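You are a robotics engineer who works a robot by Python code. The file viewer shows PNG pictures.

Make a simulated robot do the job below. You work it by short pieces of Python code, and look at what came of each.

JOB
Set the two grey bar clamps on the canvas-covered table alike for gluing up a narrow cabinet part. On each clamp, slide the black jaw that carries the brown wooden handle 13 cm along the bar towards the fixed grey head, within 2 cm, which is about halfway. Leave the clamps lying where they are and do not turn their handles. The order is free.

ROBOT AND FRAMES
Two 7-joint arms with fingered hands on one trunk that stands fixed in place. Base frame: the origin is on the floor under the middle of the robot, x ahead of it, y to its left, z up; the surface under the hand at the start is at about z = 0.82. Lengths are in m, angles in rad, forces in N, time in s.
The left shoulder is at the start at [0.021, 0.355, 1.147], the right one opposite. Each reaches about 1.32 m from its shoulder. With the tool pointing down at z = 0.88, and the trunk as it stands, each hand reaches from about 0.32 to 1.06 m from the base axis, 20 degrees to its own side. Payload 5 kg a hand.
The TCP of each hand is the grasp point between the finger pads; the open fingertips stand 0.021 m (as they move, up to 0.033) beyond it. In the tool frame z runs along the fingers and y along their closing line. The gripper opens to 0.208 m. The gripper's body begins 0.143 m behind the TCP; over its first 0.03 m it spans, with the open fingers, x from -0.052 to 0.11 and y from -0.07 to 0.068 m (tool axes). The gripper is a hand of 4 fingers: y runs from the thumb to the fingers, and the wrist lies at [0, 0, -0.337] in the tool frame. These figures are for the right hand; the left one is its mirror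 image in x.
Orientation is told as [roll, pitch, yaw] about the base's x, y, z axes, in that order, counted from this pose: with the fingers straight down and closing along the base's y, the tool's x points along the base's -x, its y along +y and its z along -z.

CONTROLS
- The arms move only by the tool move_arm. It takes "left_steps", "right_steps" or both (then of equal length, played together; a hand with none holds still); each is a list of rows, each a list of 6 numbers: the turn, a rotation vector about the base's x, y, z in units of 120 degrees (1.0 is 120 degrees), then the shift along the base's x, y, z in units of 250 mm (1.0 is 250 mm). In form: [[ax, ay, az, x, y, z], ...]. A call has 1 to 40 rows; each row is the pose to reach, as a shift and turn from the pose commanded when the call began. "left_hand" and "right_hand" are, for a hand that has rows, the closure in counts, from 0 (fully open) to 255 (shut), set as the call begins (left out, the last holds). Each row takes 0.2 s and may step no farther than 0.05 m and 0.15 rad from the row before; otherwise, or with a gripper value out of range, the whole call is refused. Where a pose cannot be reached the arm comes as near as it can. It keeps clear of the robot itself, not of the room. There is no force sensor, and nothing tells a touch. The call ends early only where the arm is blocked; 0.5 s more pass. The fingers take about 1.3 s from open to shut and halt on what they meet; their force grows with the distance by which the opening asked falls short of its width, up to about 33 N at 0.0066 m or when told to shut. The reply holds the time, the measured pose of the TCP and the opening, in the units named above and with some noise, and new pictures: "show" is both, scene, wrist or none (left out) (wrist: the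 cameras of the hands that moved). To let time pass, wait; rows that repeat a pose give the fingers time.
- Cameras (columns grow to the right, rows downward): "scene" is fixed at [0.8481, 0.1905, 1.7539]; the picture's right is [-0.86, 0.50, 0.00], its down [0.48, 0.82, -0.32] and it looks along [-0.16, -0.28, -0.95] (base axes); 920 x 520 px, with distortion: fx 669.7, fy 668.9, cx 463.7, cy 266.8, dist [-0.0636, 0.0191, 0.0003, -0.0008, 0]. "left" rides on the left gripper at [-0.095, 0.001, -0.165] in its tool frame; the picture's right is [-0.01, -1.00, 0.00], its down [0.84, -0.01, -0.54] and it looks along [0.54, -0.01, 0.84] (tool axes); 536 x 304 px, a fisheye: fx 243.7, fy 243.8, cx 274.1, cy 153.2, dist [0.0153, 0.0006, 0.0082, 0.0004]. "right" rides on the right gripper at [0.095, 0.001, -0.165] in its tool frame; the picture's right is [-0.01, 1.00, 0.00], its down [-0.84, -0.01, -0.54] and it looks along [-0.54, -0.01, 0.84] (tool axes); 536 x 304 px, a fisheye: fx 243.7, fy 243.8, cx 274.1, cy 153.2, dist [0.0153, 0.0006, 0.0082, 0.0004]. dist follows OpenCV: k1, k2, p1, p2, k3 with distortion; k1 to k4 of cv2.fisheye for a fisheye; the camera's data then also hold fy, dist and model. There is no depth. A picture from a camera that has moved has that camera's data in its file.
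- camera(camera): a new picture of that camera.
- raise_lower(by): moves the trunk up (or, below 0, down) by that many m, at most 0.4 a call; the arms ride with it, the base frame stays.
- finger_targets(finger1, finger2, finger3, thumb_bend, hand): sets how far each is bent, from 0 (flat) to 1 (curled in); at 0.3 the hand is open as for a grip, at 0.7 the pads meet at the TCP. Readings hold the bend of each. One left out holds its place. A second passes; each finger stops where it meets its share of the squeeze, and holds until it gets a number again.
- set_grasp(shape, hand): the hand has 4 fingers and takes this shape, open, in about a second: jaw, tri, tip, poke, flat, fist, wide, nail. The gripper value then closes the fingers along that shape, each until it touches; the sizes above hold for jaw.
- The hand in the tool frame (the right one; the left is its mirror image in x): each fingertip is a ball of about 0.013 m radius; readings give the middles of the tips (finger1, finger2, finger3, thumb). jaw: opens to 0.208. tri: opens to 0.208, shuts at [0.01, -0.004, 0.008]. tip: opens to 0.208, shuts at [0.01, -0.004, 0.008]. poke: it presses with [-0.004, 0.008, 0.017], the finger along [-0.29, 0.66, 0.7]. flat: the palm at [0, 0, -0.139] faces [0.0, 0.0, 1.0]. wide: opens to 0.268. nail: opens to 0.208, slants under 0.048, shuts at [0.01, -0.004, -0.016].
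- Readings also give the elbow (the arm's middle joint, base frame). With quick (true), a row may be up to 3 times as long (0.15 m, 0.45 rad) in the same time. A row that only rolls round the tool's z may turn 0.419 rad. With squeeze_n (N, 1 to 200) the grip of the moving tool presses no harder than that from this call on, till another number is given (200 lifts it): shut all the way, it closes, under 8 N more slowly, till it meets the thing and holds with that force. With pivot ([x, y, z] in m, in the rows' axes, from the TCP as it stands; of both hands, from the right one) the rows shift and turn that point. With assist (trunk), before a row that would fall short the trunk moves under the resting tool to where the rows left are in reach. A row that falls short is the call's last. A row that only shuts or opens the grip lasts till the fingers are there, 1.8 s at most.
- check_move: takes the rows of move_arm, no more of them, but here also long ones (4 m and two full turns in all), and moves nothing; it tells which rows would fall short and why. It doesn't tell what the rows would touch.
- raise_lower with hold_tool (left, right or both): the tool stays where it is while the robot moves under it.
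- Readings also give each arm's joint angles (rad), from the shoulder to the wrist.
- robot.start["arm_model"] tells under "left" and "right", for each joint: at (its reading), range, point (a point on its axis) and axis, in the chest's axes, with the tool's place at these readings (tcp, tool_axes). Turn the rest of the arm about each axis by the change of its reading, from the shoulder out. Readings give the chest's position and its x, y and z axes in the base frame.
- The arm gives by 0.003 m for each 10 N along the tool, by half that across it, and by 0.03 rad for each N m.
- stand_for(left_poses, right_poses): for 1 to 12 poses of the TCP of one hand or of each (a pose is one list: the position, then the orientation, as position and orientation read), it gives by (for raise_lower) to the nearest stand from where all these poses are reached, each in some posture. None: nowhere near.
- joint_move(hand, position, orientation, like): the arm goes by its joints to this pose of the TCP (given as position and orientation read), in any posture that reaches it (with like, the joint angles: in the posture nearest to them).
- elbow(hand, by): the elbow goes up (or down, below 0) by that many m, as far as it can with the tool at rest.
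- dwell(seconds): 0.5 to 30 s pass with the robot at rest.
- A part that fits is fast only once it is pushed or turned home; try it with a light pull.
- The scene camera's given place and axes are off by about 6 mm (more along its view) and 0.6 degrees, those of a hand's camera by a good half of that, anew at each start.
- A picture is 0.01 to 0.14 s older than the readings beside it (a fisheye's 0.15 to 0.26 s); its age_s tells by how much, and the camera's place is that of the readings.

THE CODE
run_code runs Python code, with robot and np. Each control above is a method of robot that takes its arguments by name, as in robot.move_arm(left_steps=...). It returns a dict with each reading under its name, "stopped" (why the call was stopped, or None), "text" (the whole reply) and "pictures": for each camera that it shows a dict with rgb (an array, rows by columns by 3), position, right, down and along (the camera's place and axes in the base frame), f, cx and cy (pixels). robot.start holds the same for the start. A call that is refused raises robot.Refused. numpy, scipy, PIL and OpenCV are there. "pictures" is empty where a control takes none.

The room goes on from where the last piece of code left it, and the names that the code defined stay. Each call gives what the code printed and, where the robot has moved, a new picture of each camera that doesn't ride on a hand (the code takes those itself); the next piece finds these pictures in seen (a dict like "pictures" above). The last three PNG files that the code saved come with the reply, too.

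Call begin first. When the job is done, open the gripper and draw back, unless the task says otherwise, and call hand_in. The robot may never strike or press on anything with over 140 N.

Request:
begin()

```text
The code runs in /workdir/runs/start0.
clock: 0.0
left_position: [0.61, 0.2884, 1.0065]
left_orientation: [0.0, 0.0, -0.058]
left_opening: 0.2077
left_shape: jaw
left_bend: [0.3, 0.3, 0.3, 0.3]
left_fingertips: [[-0.0288, 0.1165, 0.0077], [0.0299, 0.117, 0.0082], [0.0299, -0.1169, 0.0078], [-0.029, -0.1171, 0.0078]]
left_joint angles: [1.555, 0.745, -1.136, 1.916, -1.433, 1.972, -0.431]
left_elbow: [0.4166, 0.6753, 1.1561]
right_position: [0.6872, -0.4212, 1.0573]
right_orientation: [0.0, 0.0, -0.058]
right_opening: 0.208
right_shape: jaw
right_bend: [0.3, 0.3, 0.3, 0.3]
right_fingertips: [[0.0286, 0.116, 0.009], [-0.0283, 0.1155, 0.0091], [-0.0294, -0.1164, 0.0097], [0.0291, -0.1174, 0.008]]
right_joint angles: [1.655, 0.852, -1.183, 1.667, -1.466, 2.011, 2.478]
right_elbow: [0.379, -0.7162, 1.1899]
trunk travel left (down, up): [-0.525, 0.096]
chest position: [0.0005, -0.0006, 1.1463]
chest axes: [[1.0, 0.0, -0.0028], [0.0, 1.0, 0.0], [0.0028, 0.0, 1.0]]
at 0 s; pictures: scene
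```

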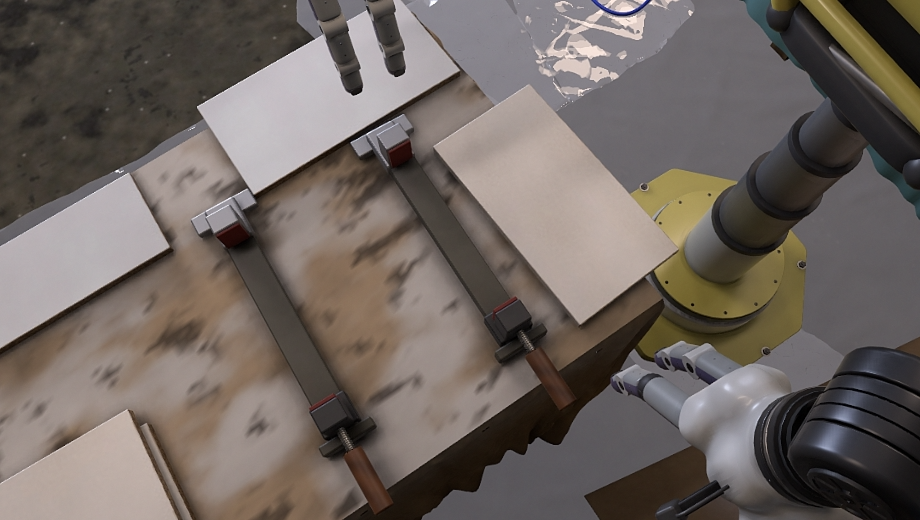

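```python
from PIL import Image
import cv2, json
print(robot.start.keys())
print(robot.start['arm_model'])
P={}
for c in ['scene','left','right']:
    r=robot.camera(camera=c)
    p=r['pictures'][c]; P[c]=p
    print(c,{k:v for k,v in p.items() if k!='rgb'})
Image.fromarray(P['scene']['rgb'][90:520,170:620]).resize((1350,1290),Image.LANCZOS).save('s.png')
for c in ['left','right']:
    Image.fromarray(P[c]['rgb']).resize((1072,608),Image.LANCZOS).save(c+'.png')
```

```text
dict_keys(['stopped', 'text', 'clock', 'left_position', 'left_orientation', 'left_opening', 'left_shape', 'left_bend', 'left_fingertips', 'left_joint angles', 'left_elbow', 'right_position', 'right_orientation', 'right_opening', 'right_shape', 'right_bend', 'right_fingertips', 'right_joint angles', 'right_elbow', 'trunk travel left (down, up)', 'chest position', 'chest axes', 'pictures', 'arm_model'])
{'left': {'at': [1.55526, 0.74543, -1.13603, 1.91672, -1.43309, 1.97152, -0.43197], 'range': [[-1.15192, 2.96706], [-0.40143, 2.56563], [-2.56563, 2.56563], [0.03491, 2.51327], [-2.86234, 2.86234], [-2.00713, 2.00713], [-3.00197, 3.00197]], 'point': [[0.02, 0.2686, 0.0], [0.02, 0.3553, 0.0], [0.1324, 0.459, -0.0017], [0.4176, 0.6762, 0.0095], [0.5016, 0.5625, 0.0731], [0.609, 0.2884, 0.1982], [0.6092, 0.2884, 0.1432]], 'axis': [[0.0, -1.0, 0.0], [0.0156, 0.0, 0.9999], [-0.7347, -0.6783, 0.0114], [0.2716, -0.3095, -0.9113], [-0.3358, 0.8569, -0.3911], [0.9307, 0.3658, 0.0025], [-0.0028, 0.0002, 1.0]], 'slides': [False, False, False, False, False, False, False], 'tcp': [0.61, 0.2884, -0.1389], 'tool_axes': [[-0.9983, 0.0574, -0.0028], [0.0574, 0.9984, 0.0], [0.0028, -0.0002, -1.0]]}, 'right': {'at': [1.65475, 0.85102, -1.18421, 1.66661, -1.46608, 2.00992, 2.47784], 'range': [[-1.15192, 2.96706], [-0.40143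, 2.56563], [-2.56563, 2.56563], [0.03491, 2.51327], [-2.86234, 2.86234], [-2.00713, 2.00713], [-3.00197, 3.00197]], 'point': [[0.02, -0.2686, 0.0], [0.02, -0.3553, 0.0], [0.1205, -0.4703, 0.0084], [0.3794, -0.7159, 0.0443], [0.4959, -0.6392, 0.1121], [0.6867, -0.4218, 0.2487], [0.6868, -0.4218, 0.1937]], 'axis': [[0.0, -1.0, 0.0], [0.0838, 0.0, -0.9965], [0.6569, -0.752, 0.0552], [-0.3602, -0.2486, 0.8991], [0.5966, 0.6796, 0.4269], [-0.7509, 0.6604, -0.002], [0.0027, 0.0001, -1.0]], 'slides': [False, False, False, False, False, False, False], 'tcp': [0.6876, -0.4218, -0.0885], 'tool_axes': [[-0.9983, 0.0576, -0.0027], [0.0576, 0.9983, 0.0003], [0.0027, 0.0001, -1.0]]}}
scene {'position': array([0.8481, 0.1905, 1.7539]), 'right': array([-0.8645,  0.5025,  0.    ]), 'down': array([ 0.4764,  0.8195, -0.3186]), 'along': array([-0.1601, -0.2754, -0.9479]), 'f': 669.7, 'cx': 463.7, 'cy': 266.8, 'fy': 668.9, 'dist': array([-0.0636,  0.0191,  0.0003, -0.0008,  0.    ]), 'model': 'radial', 'age_s': 0.048}
left {'position': array([0.7053, 0.2842, 1.1726]), 'right': array([-4.290e-02, -9.991e-01,  1.000e-04]), 'down': array([-0.8416,  0.0362,  0.5389]), 'along': array([-0.5384,  0.023 , -0.8424]), 'f': 243.7, 'cx': 274.1, 'cy': 153.2, 'fy': 243.8, 'dist': array([0.0153, 0.0006, 0.0082, 0.0004]), 'model': 'fisheye', 'age_s': 0.215}
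right {'position': array([ 0.5923, -0.4156,  1.2236]), 'right': array([ 0.0724,  0.9974, -0.0012]), 'down': array([ 0.84  , -0.0602,  0.5393]), 'along': array([ 0.5378, -0.04  , -0.8422]), 'f': 243.7, 'cx': 274.1, 'cy': 153.2, 'fy': 243.8, 'dist': array([0.0153, 0.0006, 0.0082, 0.0004]), 'model': 'fisheye', 'age_s': 0.203}
at 0 s; pictures: s.png, left.png, right.png
```

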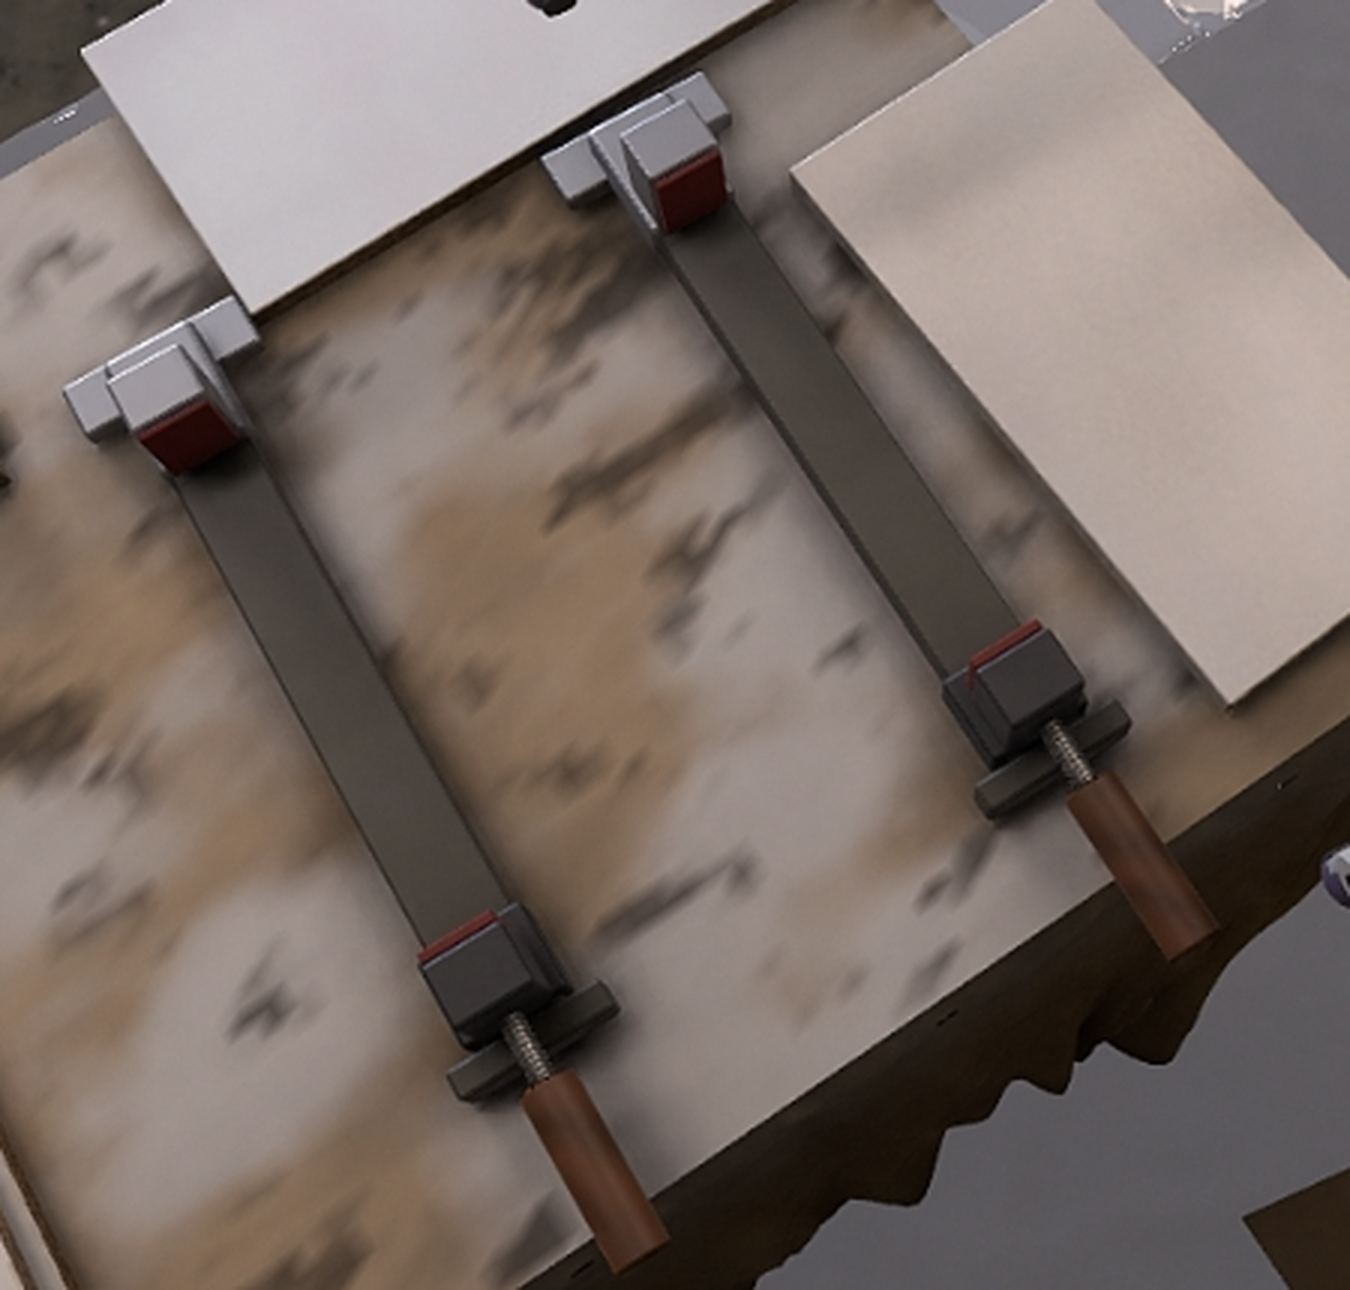

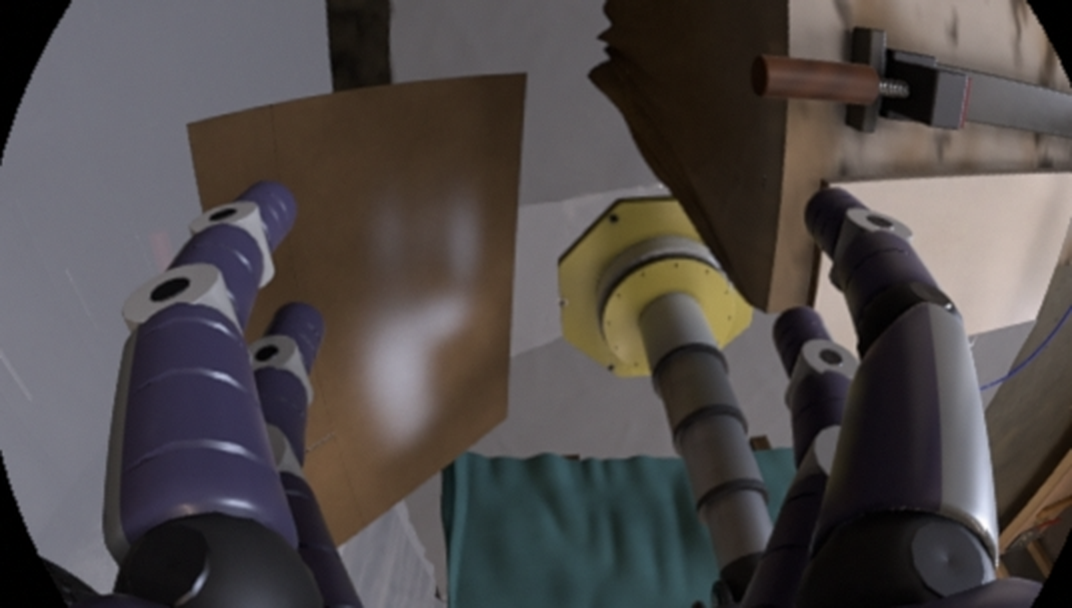

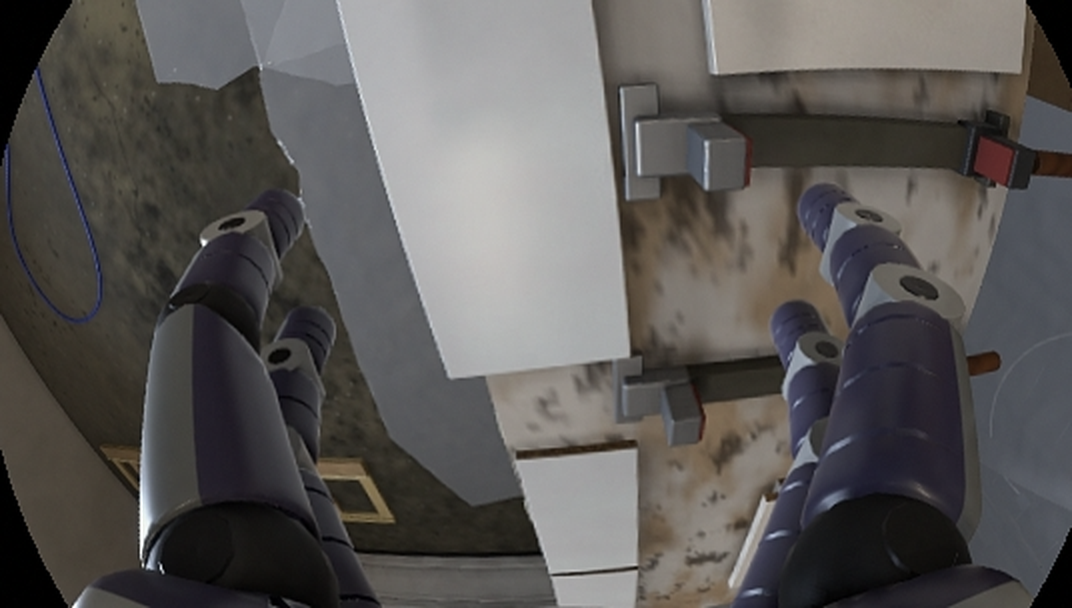

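```python
from scipy.spatial.transform import Rotation as Rot
from scipy.optimize import least_squares
def Kof(p): return np.array([[p['f'],0,p['cx']],[0,p['fy'],p['cy']],[0,0,1.]])
def Rof(p): return np.array([p['right'],p['down'],p['along']])
def ray(p,uv):
    uv=np.array(uv,float).reshape(1,1,2)
    if p['model']=='fisheye': n=cv2.fisheye.undistortPoints(uv,Kof(p),np.array(p['dist']))
    else: n=cv2.undistortPoints(uv,Kof(p),np.array(p['dist']))
    d=Rof(p).T@np.array([n[0,0,0],n[0,0,1],1]); return d/np.linalg.norm(d)
def proj(p,X):
    X=np.atleast_2d(np.array(X,float)); c=(X-p['position'])@Rof(p).T
    if p['model']=='fisheye':
        r=np.hypot(c[:,0],c[:,1]); th=np.arctan2(r,c[:,2]); k=p['dist']
        td=th*(1+k[0]*th**2+k[1]*th**4+k[2]*th**6+k[3]*th**8)
        return np.c_[p['cx']+p['f']*td*c[:,0]/np.maximum(r,1e-9),p['cy']+p['fy']*td*c[:,1]/np.maximum(r,1e-9)]
    u,_=cv2.projectPoints(c.reshape(-1,1,3),np.zeros(3),np.zeros(3),Kof(p),np.array(p['dist'])); return u.reshape(-1,2)
def atz(p,uv,z):
    d=ray(p,uv); return p['position']+d*(z-p['position'][2])/d[2]
def tri(obs):
    A=np.zeros((3,3));b=np.zeros(3)
    for p,uv in obs:
        d=ray(p,uv);M=np.eye(3)-np.outer(d,d);A+=M;b+=M@p['position']
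    X=np.linalg.solve(A,b)
    return X.round(4),[ (proj(p,X)[0]-uv).round(1) for p,uv in obs]
def S(u,v): return np.array([170+(u+.5)/3-.5,90+(v+.5)/3-.5])
def H(u,v): return np.array([(u+.5)/2-.5,(v+.5)/2-.5])
s,l,r_=P['scene'],P['left'],P['right']
P0=dict(P)
print('near head top corners')
print(tri([(s,S(620,136)),(r_,H(705,192))]))
print(tri([(s,S(686,99)),(r_,H(704,139))]))
print(tri([(s,S(718,148)),(r_,H(746,139))]))
print(tri([(s,S(651,184)),(r_,H(746,188))]))
print('foot')
print(tri([(s,S(541,158)),(r_,H(627,200))]))
print(tri([(s,S(699,71)),(r_,H(620,86))]))
print('board corner')
print(tri([(s,S(791,172)),(r_,H(716,73))]))
print(tri([(s,S(1230,703)),(r_,H(1022,72)),(l,H(828,183))]))
print(tri([(s,S(253,312)),(r_,H(632,357))]))
print('handle end')
print(tri([(s,S(1195,942)),(l,H(760,76))]))
print('jaw top')
print(tri([(s,S(1015,727)),(l,H(937,69))]))
print(tri([(s,S(1083,683)),(l,H(932,126))]))
print(tri([(s,S(1043,628)),(l,H(962,128))]))
print(tri([(s,S(977,673)),(l,H(967,72))]))
print('far head')
print(tri([(s,S(108,378)),(r_,H(671,445))]))
print(tri([(s,S(176,345)),(r_,H(668,418))]))
```

```text
near head top corners
(array([ 0.7121, -0.3058,  0.8845]), [array([-2.2, -0.1]), array([ 1.1, -1.9])])
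(array([ 0.6728, -0.3084,  0.8818]), [array([-1.4,  0. ]), array([ 0.6, -1.2])])
(array([ 0.6725, -0.2757,  0.8825]), [array([-1.4,  0.1]), array([ 0.6, -1.2])])
(array([ 0.7104, -0.2735,  0.885 ]), [array([-1.3, -0. ]), array([ 0.6, -1.1])])
foot
(array([ 0.7429, -0.3555,  0.8142]), [array([-2. , -0.3]), array([ 0.9, -1.5])])
(array([ 0.6432, -0.3603,  0.8104]), [array([-0.6,  0. ]), array([ 0.2, -0.6])])
board corner
(array([ 0.6316, -0.2791,  0.8154]), [array([-0.6,  0.1]), array([ 0.2, -0.5])])
(array([0.594 , 0.0728, 0.8341]), [array([-2.5, -3.8]), array([0.7, 1.6]), array([-3.7,  1.2])])
(array([ 0.9124, -0.3483,  0.8229]), [array([-3.1, -1.2]), array([ 1.4, -1.9])])
handle end
(array([0.6819, 0.1666, 0.9031]), [array([ 0.2, -0.2]), array([-0.1, -0.3])])
jaw top
(array([0.7028, 0.0526, 0.9211]), [array([-0.,  0.]), array([0., 0.])])
(array([0.6678, 0.0511, 0.9237]), [array([ 0.3, -0.2]), array([-0. , -0.3])])
(array([0.6694, 0.0214, 0.9217]), [array([ 0.2, -0.1]), array([-0. , -0.2])])
(array([0.7048, 0.0241, 0.9198]), [array([-0.3,  0.3]), array([0.1, 0.5])])
far head
(array([ 0.9812, -0.3133,  0.8901]), [array([-3. , -1.4]), array([ 1.4, -1.7])])
(array([ 0.9477, -0.3177,  0.8817]), [array([-3.3, -1.5]), array([ 1.6, -2. ])])
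at 0 s; pictures: none, as the robot has not moved
```

```python
R0=np.diag([-1.,1,-1])
def Rrpy(o): return Rot.from_euler('xyz',o).as_matrix()@R0
def rpy(R): return Rot.from_matrix(R@R0.T).as_euler('xyz')
last=robot.start
cmd={h:[np.array(last[h+'_position']),Rrpy(last[h+'_orientation'])] for h in ['left','right']}
def resync(h):
    cmd[h]=[np.array(last[h+'_position']),Rrpy(last[h+'_orientation'])]
def mkrows(tg,step=0.03,astep=0.12,hold=0):
    d={}
    n=1
    for h,(p,R) in tg.items():
        dp=np.array(p,float)-cmd[h][0]; dr=Rot.from_matrix((cmd[h][1] if R is None else R)@cmd[h][1].T).as_rotvec()
        d[h]=(dp,dr); n=max(n,int(np.ceil(np.linalg.norm(dp)/step)),int(np.ceil(np.linalg.norm(dr)/astep)))
    out={}
    for h,(dp,dr) in d.items():
        rows=[list(map(float,np.r_[dr*k/n/np.radians(120),dp*k/n/0.25])) for k in range(1,n+1)]
        out[h+'_steps']=rows+[rows[-1]]*hold
    return out
def st(r=None):
    r=r or last
    for h in ['left','right']:
        print(h,r[h+'_position'],r[h+'_orientation'],'open',r[h+'_opening'],r[h+'_shape'],'q',r[h+'_joint angles'],'elb',r[h+'_elbow'])
    print('stopped',r['stopped'],'clock',r['clock'],'chest',r['chest position'])
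def go(tg,step=0.03,astep=0.12,hold=0,**kw):
    global last
    rows=mkrows(tg,step,astep,hold)
    r=robot.move_arm(**rows,**kw); last=r
    for h,(p,R) in tg.items():
        cmd[h]=[np.array(p,float),cmd[h][1] if R is None else R]
        e=np.linalg.norm(np.array(r[h+'_position'])-cmd[h][0])
        if r['stopped'] or e>0.006: print('!!',h,'err',round(e,4),r['stopped'],r['text'][:400])
    return r
def chk(tg,step=0.03,astep=0.12):
    r=robot.check_move(**mkrows(tg,step,astep)); print(r['text']); return r
Y90=Rrpy([0,0,np.pi/2])
chk({'left':([0.69,0.08,1.05],Y90),'right':([0.69,-0.33,1.05],Y90)})
for pos in [[0.69,0.04,0.9],[0.69,-0.09,0.9],[0.97,0.04,0.9],[0.97,-0.09,0.9]]:
    print(pos,robot.stand_for(left_poses=[pos+[0,0,np.pi/2]])['text'])
for pos in [[0.69,-0.29,0.88],[0.97,-0.29,0.88]]:
    print(pos,robot.stand_for(right_poses=[pos+[0,0,np.pi/2]])['text'])
```

```text
every row is in reach
left fingertips at the last pose, as now bent (base frame): [[0.573, 0.109, 1.042], [0.573, 0.051, 1.042], [0.807, 0.051, 1.042], [0.807, 0.109, 1.042]]
right fingertips at the last pose, as now bent (base frame): [[0.575, -0.36, 1.041], [0.575, -0.302, 1.041], [0.807, -0.302, 1.041], [0.808, -0.36, 1.042]]
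[0.69, 0.04, 0.9] by: 0.0
[0.69, -0.09, 0.9] by: 0.0
[0.97, 0.04, 0.9] by: None
[0.97, -0.09, 0.9] by: None
[0.69, -0.29, 0.88] by: 0.0
[0.97, -0.29, 0.88] by: None
at 0 s; pictures: scene
```

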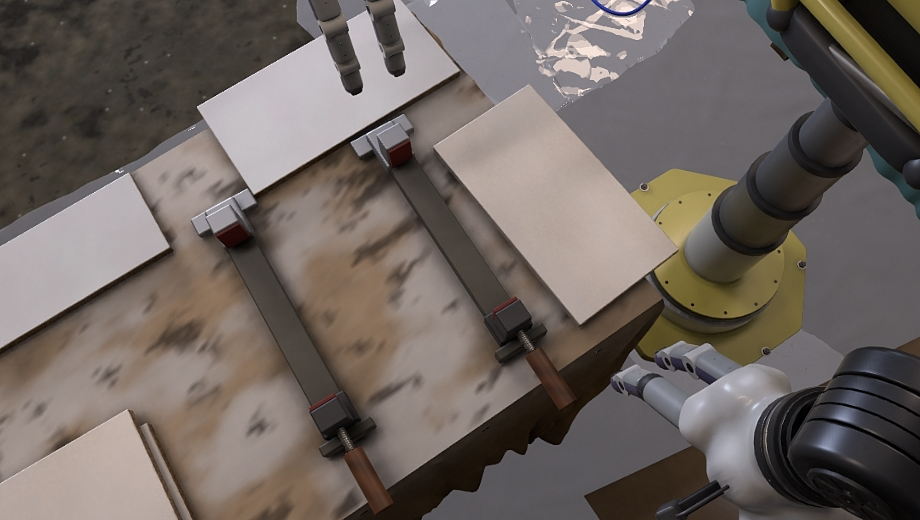

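```python
def snap(c,name=None,z=2):
    p=robot.camera(camera=c)['pictures'][c]
    im=Image.fromarray(p['rgb']); im.resize((im.width*z,im.height*z),Image.LANCZOS).save((name or c)+'.png'); return p
go({'left':([0.69,0.10,1.02],Y90),'right':([0.69,-0.35,1.02],Y90)},hold=2); st()
robot.dwell(seconds=0.5)
L1=snap('left',z=3);R1=snap('right',z=3)
```

```text
left [0.6916, 0.0997, 1.0196] [0.003, -0.004, 1.574] open 0.2078 jaw q [1.854, 0.394, -1.543, 1.566, -1.311, 1.71, 1.196] elb [0.4873, 0.5163, 1.285]
right [0.692, -0.3502, 1.0203] [-0.003, 0.0, 1.573] open 0.208 jaw q [1.798, 0.801, -1.464, 1.703, -1.375, 1.81, 0.934] elb [0.3933, -0.6947, 1.2386]
stopped None clock 3.4 chest [0.0003, 0.0004, 1.1486]
at 4 s; pictures: scene, left.png, right.png
```

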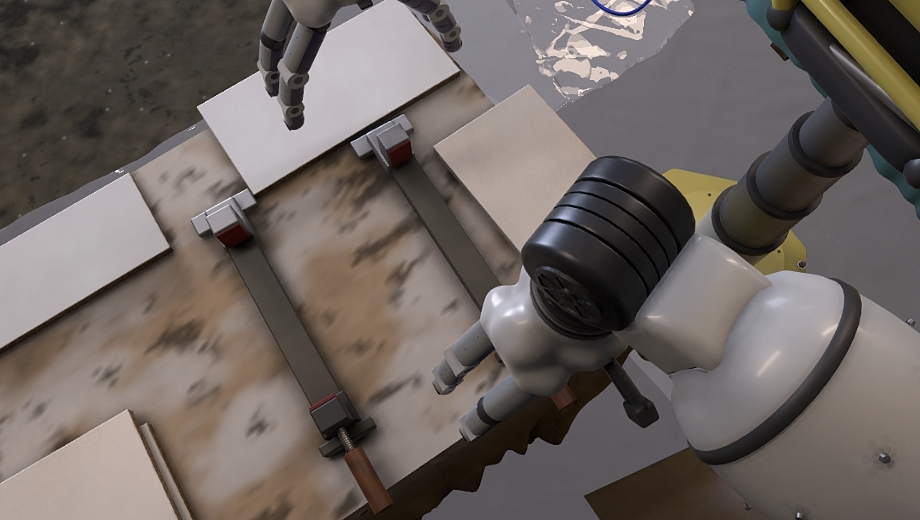

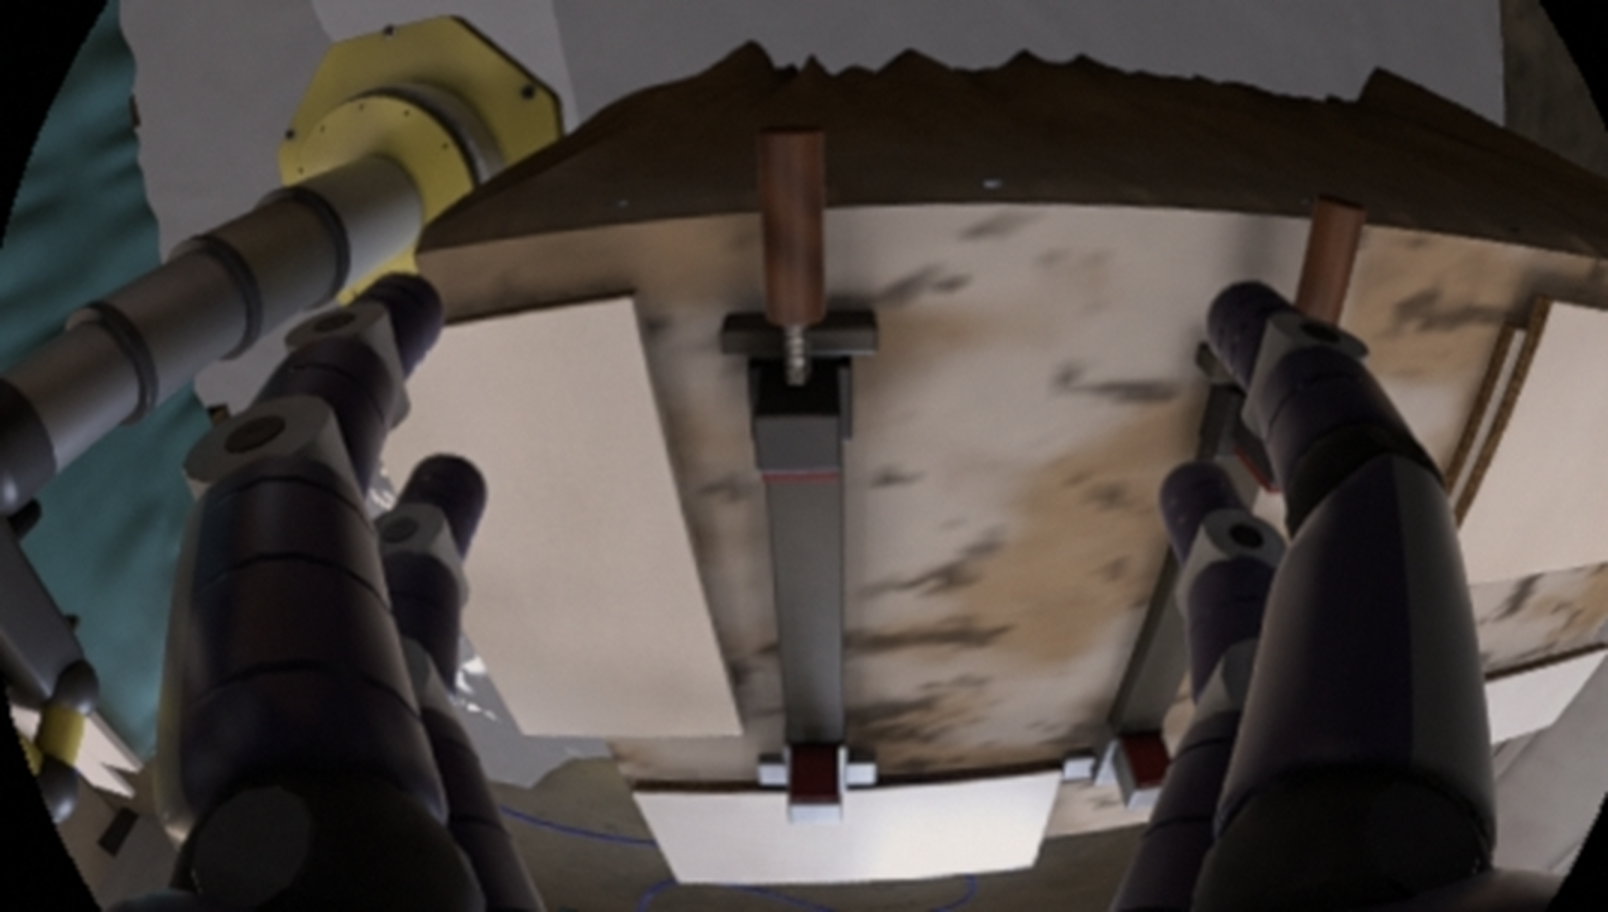

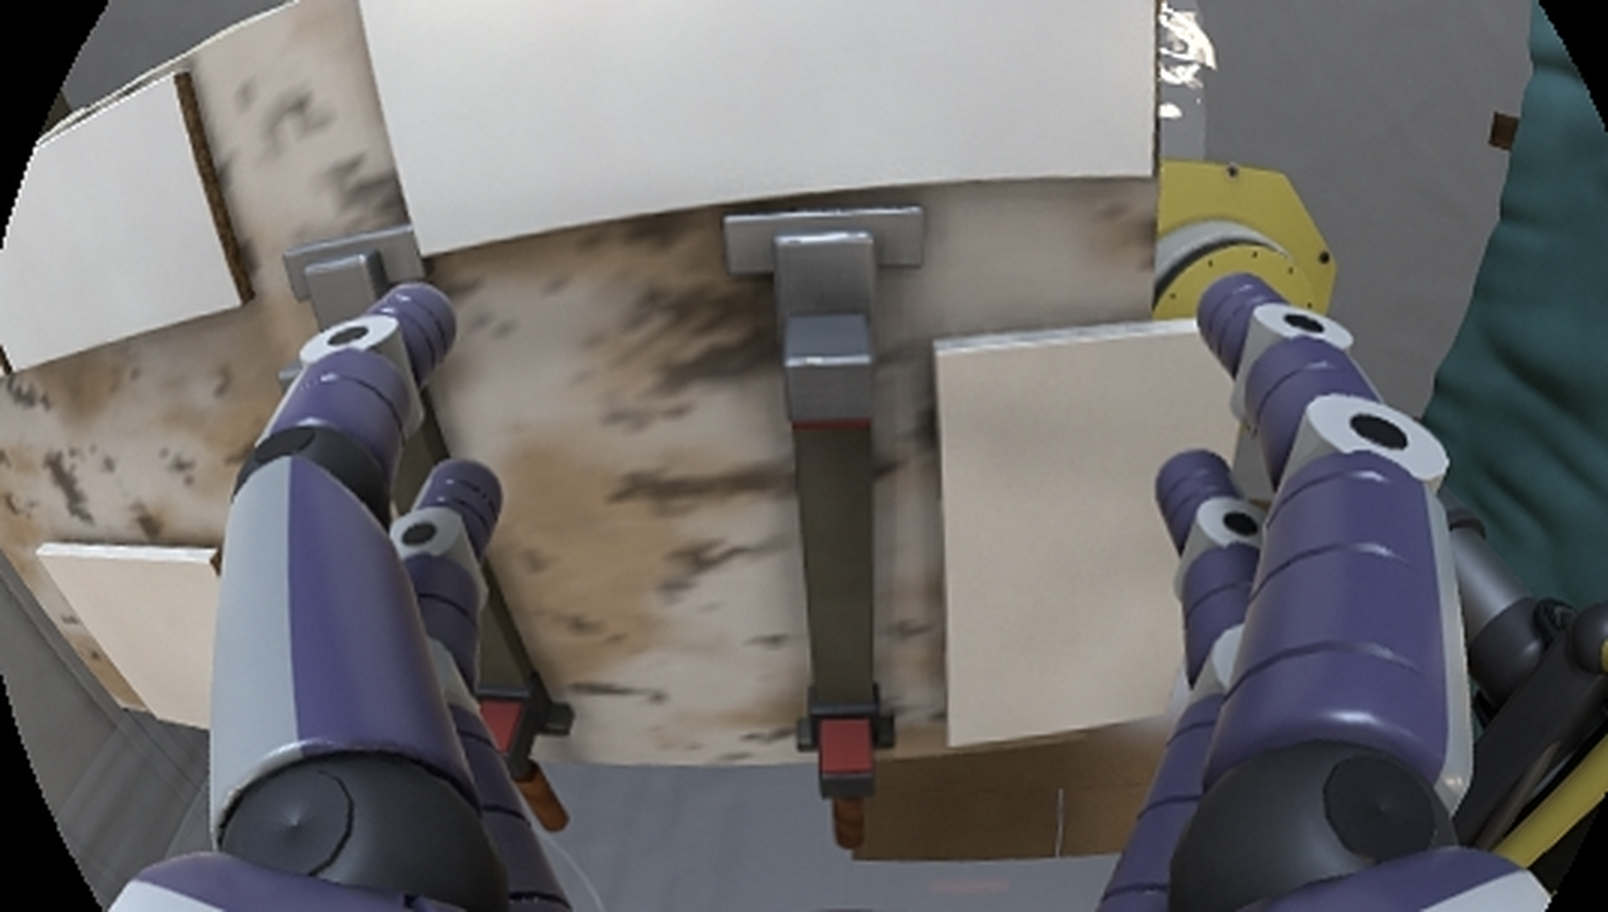

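```python
def T(u,v,z=3): return np.array([(u+.5)/z-.5,(v+.5)/z-.5])
s0,l0,r0=P0['scene'],P0['left'],P0['right']
for p,n in [(s0,'s'),(l0,'l'),(r0,'r'),(L1,'l'),(R1,'r')]: p['cam']=n
obs={
'hA_bx+':[(s0,S(620,136)),(r0,H(705,192)),(R1,T(785,360)),(L1,T(842,822))],
'hA_bx-':[(s0,S(686,99)),(r0,H(704,139)),(R1,T(873,358)),(L1,T(789,822))],
'hA_fx-':[(s0,S(718,148)),(r0,H(746,139)),(R1,T(872,420)),(L1,T(789,804))],
'hA_fx+':[(s0,S(651,184)),(r0,H(746,188)),(R1,T(790,421)),(L1,T(842,804))],
'footA+':[(s0,S(541,158)),(r0,H(627,200)),(R1,T(723,214))],
'footA-':[(s0,S(699,71)),(r0,H(620,86)),(R1,T(923,206))],
'b1':[(s0,S(791,172)),(r0,H(716,73)),(R1,T(935,352)),(L1,T(742,736))],
'b2':[(s0,S(1230,703)),(r0,H(1022,72)),(R1,T(949,746)),(L1,T(633,297))],
'b3':[(s0,S(253,312)),(r0,H(632,357)),(R1,T(421,256)),(L1,T(1061,771))],
'b4':[(s0,(459,71)),(R1,T(1152,176)),(L1,T(634,792))],
'b5':[(s0,S(82,50)),(r0,H(449,378)),(L1,T(1034,866))],
'hndA':[(s0,S(1195,942)),(l0,H(760,76))],
'jA_bx+':[(s0,S(1015,727)),(l0,H(937,69)),(L1,T(840,415)),(R1,T(822,797))],
'jA_bx-':[(s0,S(1083,683)),(l0,H(932,126)),(L1,T(755,415)),(R1,T(874,796))],
'jA_fx-':[(s0,S(1043,628)),(l0,H(962,128)),(L1,T(759,472)),(R1,T(874,772))],
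'jA_fx+':[(s0,S(977,673)),(l0,H(967,72)),(L1,T(840,472)),(R1,T(820,774))],
'hB_bx+':[(s0,S(108,378)),(r0,H(671,445))],
'hB_bx-':[(s0,S(176,345)),(r0,H(668,418))],
'footB+':[(s0,S(63,390)),(R1,T(283,252))],
'b6':[(s0,(172,249)),(r0,H(638,448)),(R1,T(241,303))],
'b7':[(s0,(129,173)),(r0,H(516,459)),(R1,T(174,73))],
'b8':[(s0,(128,410)),(R1,T(211,562))],
}
def corr(p,c):
    q=dict(p); R=Rof(p); dR=Rot.from_rotvec(c[:3]).as_matrix(); R2=dR@R
    q['right'],q['down'],q['along']=R2; q['position']=p['position']+R.T@c[3:]; return q
def BA(obs,verbose=True):
    names=list(obs); X0=np.array([tri(obs[n])[0] for n in names])
    def res(x):
        C={'s':x[:6],'l':x[6:12],'r':x[12:18]}; X=x[18:].reshape(-1,3); o=[]
        for n,Xi in zip(names,X):
            for p,uv in obs[n]: o+=list((proj(corr(p,C[p['cam']]),Xi)[0]-uv)/0.7)
        o+=list(x[:6]/np.array([.008]*3+[.005,.005,.008]))+list(x[6:12]/np.array([.005]*3+[.003]*3))+list(x[12:18]/np.array([.005]*3+[.003]*3))
        return np.array(o)
    f=least_squares(res,np.r_[np.zeros(18),X0.ravel()],loss='soft_l1',x_scale=0.01)
    C={'s':f.x[:6],'l':f.x[6:12],'r':f.x[12:18]}; X=dict(zip(names,f.x[18:].reshape(-1,3)))
    if verbose:
        for k in C: print(k,C[k].round(4))
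        for n in names: print(n,X[n].round(4),[round(float(np.linalg.norm(proj(corr(p,C[p['cam']]),X[n])[0]-uv)),1) for p,uv in obs[n]])
    return C,X
C,X=BA(obs)
```

```text
s [-0.0088  0.0045 -0.0045 -0.0018 -0.0044 -0.0047]
l [ 0.0023  0.0012 -0.0005  0.0002  0.0007  0.0042]
r [ 0.0049 -0.0012  0.001   0.      0.0008 -0.0004]
hA_bx+ [ 0.71   -0.3121  0.9019] [0.2, 0.8, 0.6, 0.4]
hA_bx- [ 0.6718 -0.3137  0.9018] [0.3, 0.9, 0.9, 0.6]
hA_fx- [ 0.6716 -0.2825  0.902 ] [0.4, 0.9, 0.4, 0.4]
hA_fx+ [ 0.7088 -0.2812  0.9019] [0.3, 0.4, 0.6, 0.7]
footA+ [ 0.7409 -0.3605  0.8349] [0.1, 0.5, 0.4]
footA- [ 0.6439 -0.3639  0.8357] [0.4, 0.3, 0.1]
b1 [ 0.633  -0.2859  0.8374] [0.4, 0.3, 1.0, 0.7]
b2 [0.5937 0.0671 0.8363] [0.6, 0.5, 0.5, 0.6]
b3 [ 0.9081 -0.3537  0.8389] [0.4, 0.4, 0.1, 1.0]
b4 [ 0.5276 -0.3859  0.8381] [0.2, 0.1, 0.3]
b5 [ 0.9249 -0.5458  0.8379] [0.3, 0.2, 0.8]
hndA [0.6753 0.1536 0.8699] [0.0, 0.0]
jA_bx+ [0.6989 0.0361 0.9008] [0.5, 0.5, 0.5, 0.4]
jA_bx- [0.6616 0.0347 0.9018] [0.4, 0.8, 0.5, 0.1]
jA_fx- [0.6628 0.0037 0.9001] [0.6, 0.7, 0.5, 0.2]
jA_fx+ [0.7003 0.0061 0.8994] [0.6, 1.1, 1.1, 0.2]
hB_bx+ [ 0.9767 -0.3193  0.9042] [0.5, 0.8]
hB_bx- [ 0.9432 -0.3235  0.8961] [0.2, 0.3]
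footB+ [ 1.0103 -0.3675  0.8335] [0.1, 0.1]
b6 [ 1.0555 -0.339   0.8345] [1.9, 0.7, 1.1]
b7 [ 1.064  -0.49    0.8365] [0.2, 0.0, 0.3]
b8 [ 1.1915 -0.139   0.8534] [0.1, 0.1]
at 4 s; pictures: none, as the robot has not moved
```

```python
sc=corr(s0,C['s'])
for n,uvs in {'hB':[(108,378),(176,345),(208,396),(138,432)],'jB':[(422,968),(497,922),(532,977),(457,1025)],'hA':[(620,136),(686,99),(718,148),(651,184)],'jA':[(1015,727),(1083,683),(1043,628),(977,673)]}.items():
    pts=np.array([atz(sc,S(*u),0.9015) for u in uvs]); print(n,pts.round(4).tolist(),pts.mean(0).round(4))
def grip(**kw):
    global last
    a={}
    for h in ['left','right']:
        if h+'_hand' in kw: a[h+'_steps']=[[0]*6]*kw.get('n',2)
    kw.pop('n',None)
    last=robot.move_arm(**a,**kw); return last
def tips():
    for h in ['left','right']: print(h,last[h+'_shape'],last[h+'_opening'],last[h+'_bend'],last[h+'_fingertips'])
last=robot.set_grasp(shape='tip',hand='left'); last=robot.set_grasp(shape='tri',hand='right'); tips()
for g in [150,205]:
    grip(left_hand=g,right_hand=g); tips()
snap('left');snap('right')
```

```text
hB [[0.9775, -0.3214, 0.9015], [0.9427, -0.3205, 0.9015], [0.9402, -0.2886, 0.9015], [0.976, -0.2888, 0.9015]] [ 0.9591 -0.3048  0.9015]
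jB [[0.9693, -0.001, 0.9015], [0.9329, -0.0023, 0.9015], [0.9306, 0.0258, 0.9015], [0.9671, 0.0277, 0.9015]] [0.95   0.0125 0.9015]
hA [[0.7097, -0.3122, 0.9015], [0.6721, -0.314, 0.9015], [0.6717, -0.282, 0.9015], [0.7091, -0.2811, 0.9015]] [ 0.6907 -0.2973  0.9015]
jA [[0.6983, 0.0364, 0.9015], [0.6621, 0.0346, 0.9015], [0.664, 0.0042, 0.9015], [0.7, 0.007, 0.9015]] [0.6811 0.0205 0.9015]
left tip 0.2078 [0.3, 0.3, 0.3, 0.3] [[-0.0288, 0.1165, 0.0077], [0.0299, 0.117, 0.0082], [0.0299, -0.1169, 0.0078], [-0.029, -0.1171, 0.0078]]
right tri 0.208 [0.3, 0.3, 0.3, 0.3] [[0.0286, 0.116, 0.009], [-0.0283, 0.1155, 0.0091], [-0.0294, -0.1164, 0.0097], [0.0291, -0.1174, 0.008]]
left tip 0.0843 [0.54, 0.54, 0.54, 0.54] [[-0.0289, 0.0543, 0.0094], [0.0291, 0.0549, 0.0091], [0.0296, -0.0551, 0.0087], [-0.0281, -0.0554, 0.0091]]
right tri 0.0848 [0.54, 0.54, 0.54, 0.54] [[0.0288, 0.0547, 0.0094], [-0.0283, 0.055, 0.0093], [-0.0284, -0.055, 0.0098], [0.0287, -0.0565, 0.0092]]
left tip 0.0407 [0.62, 0.62, 0.62, 0.62] [[-0.0288, 0.0333, 0.0079], [0.029, 0.0331, 0.0078], [0.0297, -0.0332, 0.008], [-0.0297, -0.0328, 0.0096]]
right tri 0.0415 [0.62, 0.62, 0.62, 0.62] [[0.0294, 0.0326, 0.0085], [-0.0295, 0.0331, 0.0074], [-0.0286, -0.0329, 0.0083], [0.0293, -0.033, 0.008]]
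at 10 s; pictures: scene, left.png, right.png
```

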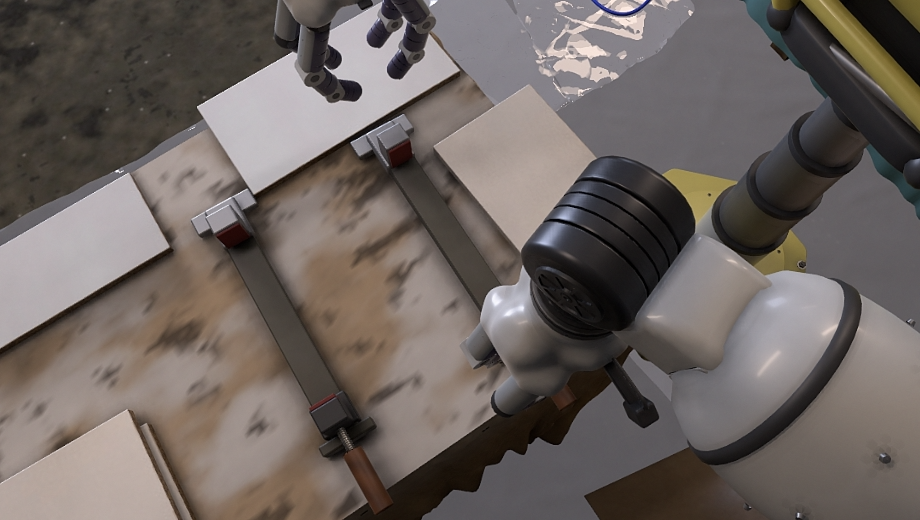

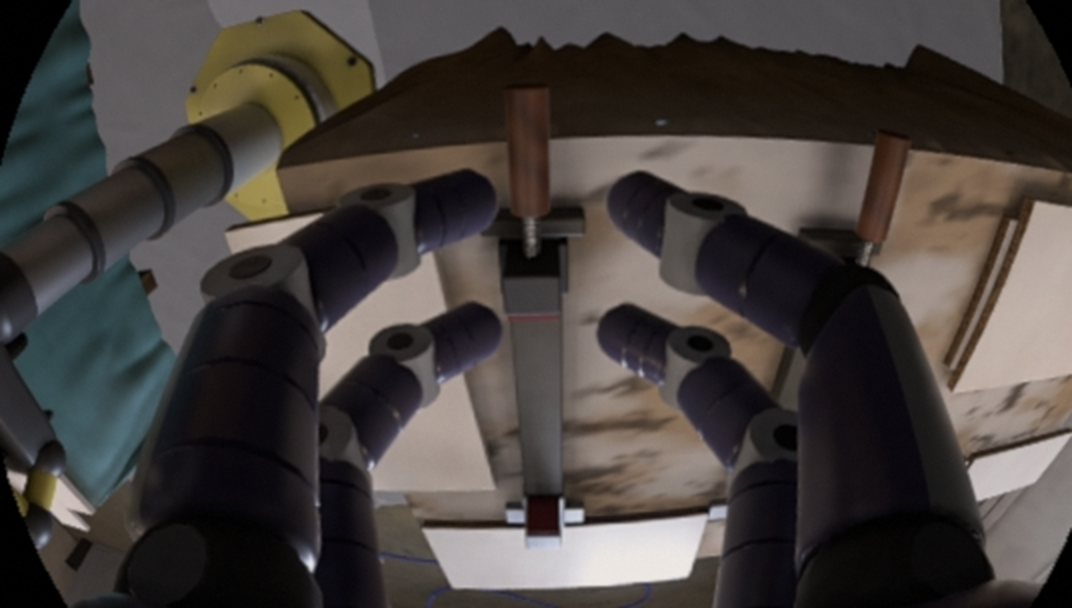

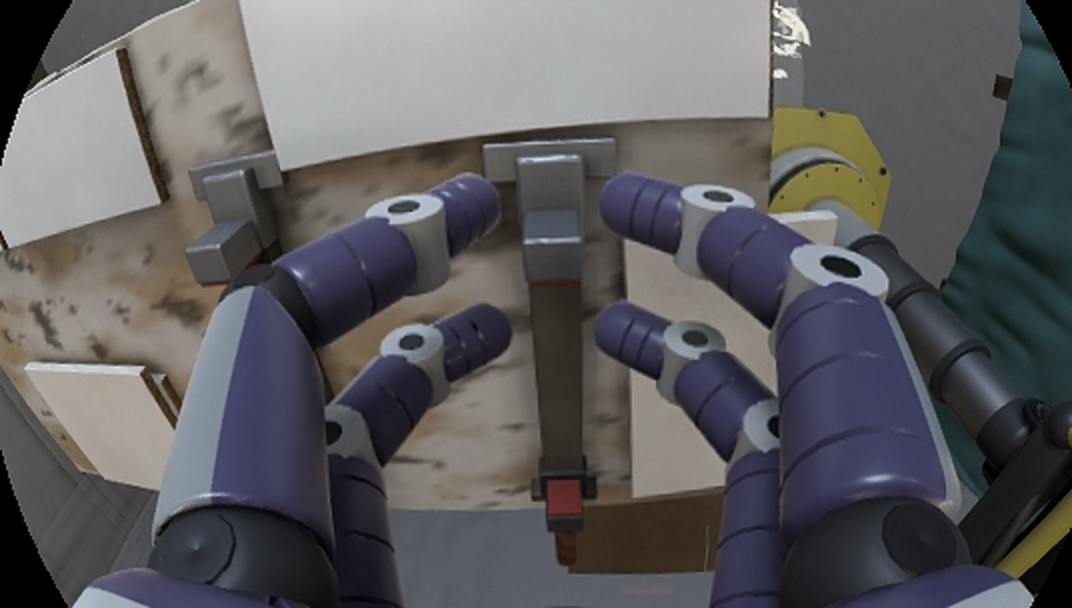

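```python
last=robot.set_grasp(shape='jaw',hand='left'); last=robot.set_grasp(shape='jaw',hand='right')
grip(left_hand=150,right_hand=150); tips()
hA=np.array([0.6906,-0.2973,0.9015]); jA=np.array([0.681,0.0203,0.9015])
dA=(hA-jA)/np.linalg.norm(hA-jA); yawA=np.arctan2(dA[0],-dA[1]); print(dA,np.degrees(yawA))
RA=Rrpy([0,0,np.pi/2+yawA])
pL=jA-0.031*dA; pR=hA+0.031*dA
go({'left':([pL[0],pL[1],0.945],RA),'right':([pR[0],pR[1],0.945],RA)},step=0.02,hold=2); st()
robot.dwell(seconds=0.5)
def over(p,pts,name,z=3):
    q=corr(p,C[p['cam']]); im=cv2.resize(p['rgb'],None,fx=z,fy=z,interpolation=cv2.INTER_CUBIC)
    if len(pts):
        for u in proj(q,pts): cv2.circle(im,tuple(int(round(a)) for a in (u+.5)*z-.5),3,(0,255,0),-1)
    Image.fromarray(im).save(name+'.png')
def cam(c):
    p=robot.camera(camera=c)['pictures'][c]; p['cam']=c[0]; return p
L2=cam('left');R2=cam('right')
ptsA=[X[k] for k in X if k[:2] in('hA','jA')]
over(L2,ptsA,'left');over(R2,ptsA,'right')
```

```text
left jaw 0.0852 [0.54, 0.54, 0.54, 0.53] [[-0.0293, 0.055, 0.0086], [0.0292, 0.0555, 0.009], [0.029, -0.0549, 0.0085], [-0.0289, -0.0561, 0.0078]]
right jaw 0.0849 [0.54, 0.54, 0.54, 0.53] [[0.0292, 0.0548, 0.0093], [-0.029, 0.055, 0.0086], [-0.0297, -0.0554, 0.0088], [0.0293, -0.056, 0.0083]]
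[ 0.0302129  -0.99954349  0.        ] 1.7313352013433856
left [0.6788, 0.051, 0.9444] [0.001, 0.003, 1.601] open 0.0858 jaw q [1.78, 0.335, -1.58, 1.595, -1.372, 1.623, 1.295] elb [0.5019, 0.4901, 1.25]
right [0.6923, -0.3306, 0.9445] [0.0, 0.002, 1.607] open 0.085 jaw q [1.709, 0.792, -1.491, 1.751, -1.443, 1.728, 0.937] elb [0.4004, -0.6919, 1.2033]
stopped None clock 16.9 chest [0.0006, 0.0002, 1.1486]
at 17 s; pictures: scene, left.png, right.png
```

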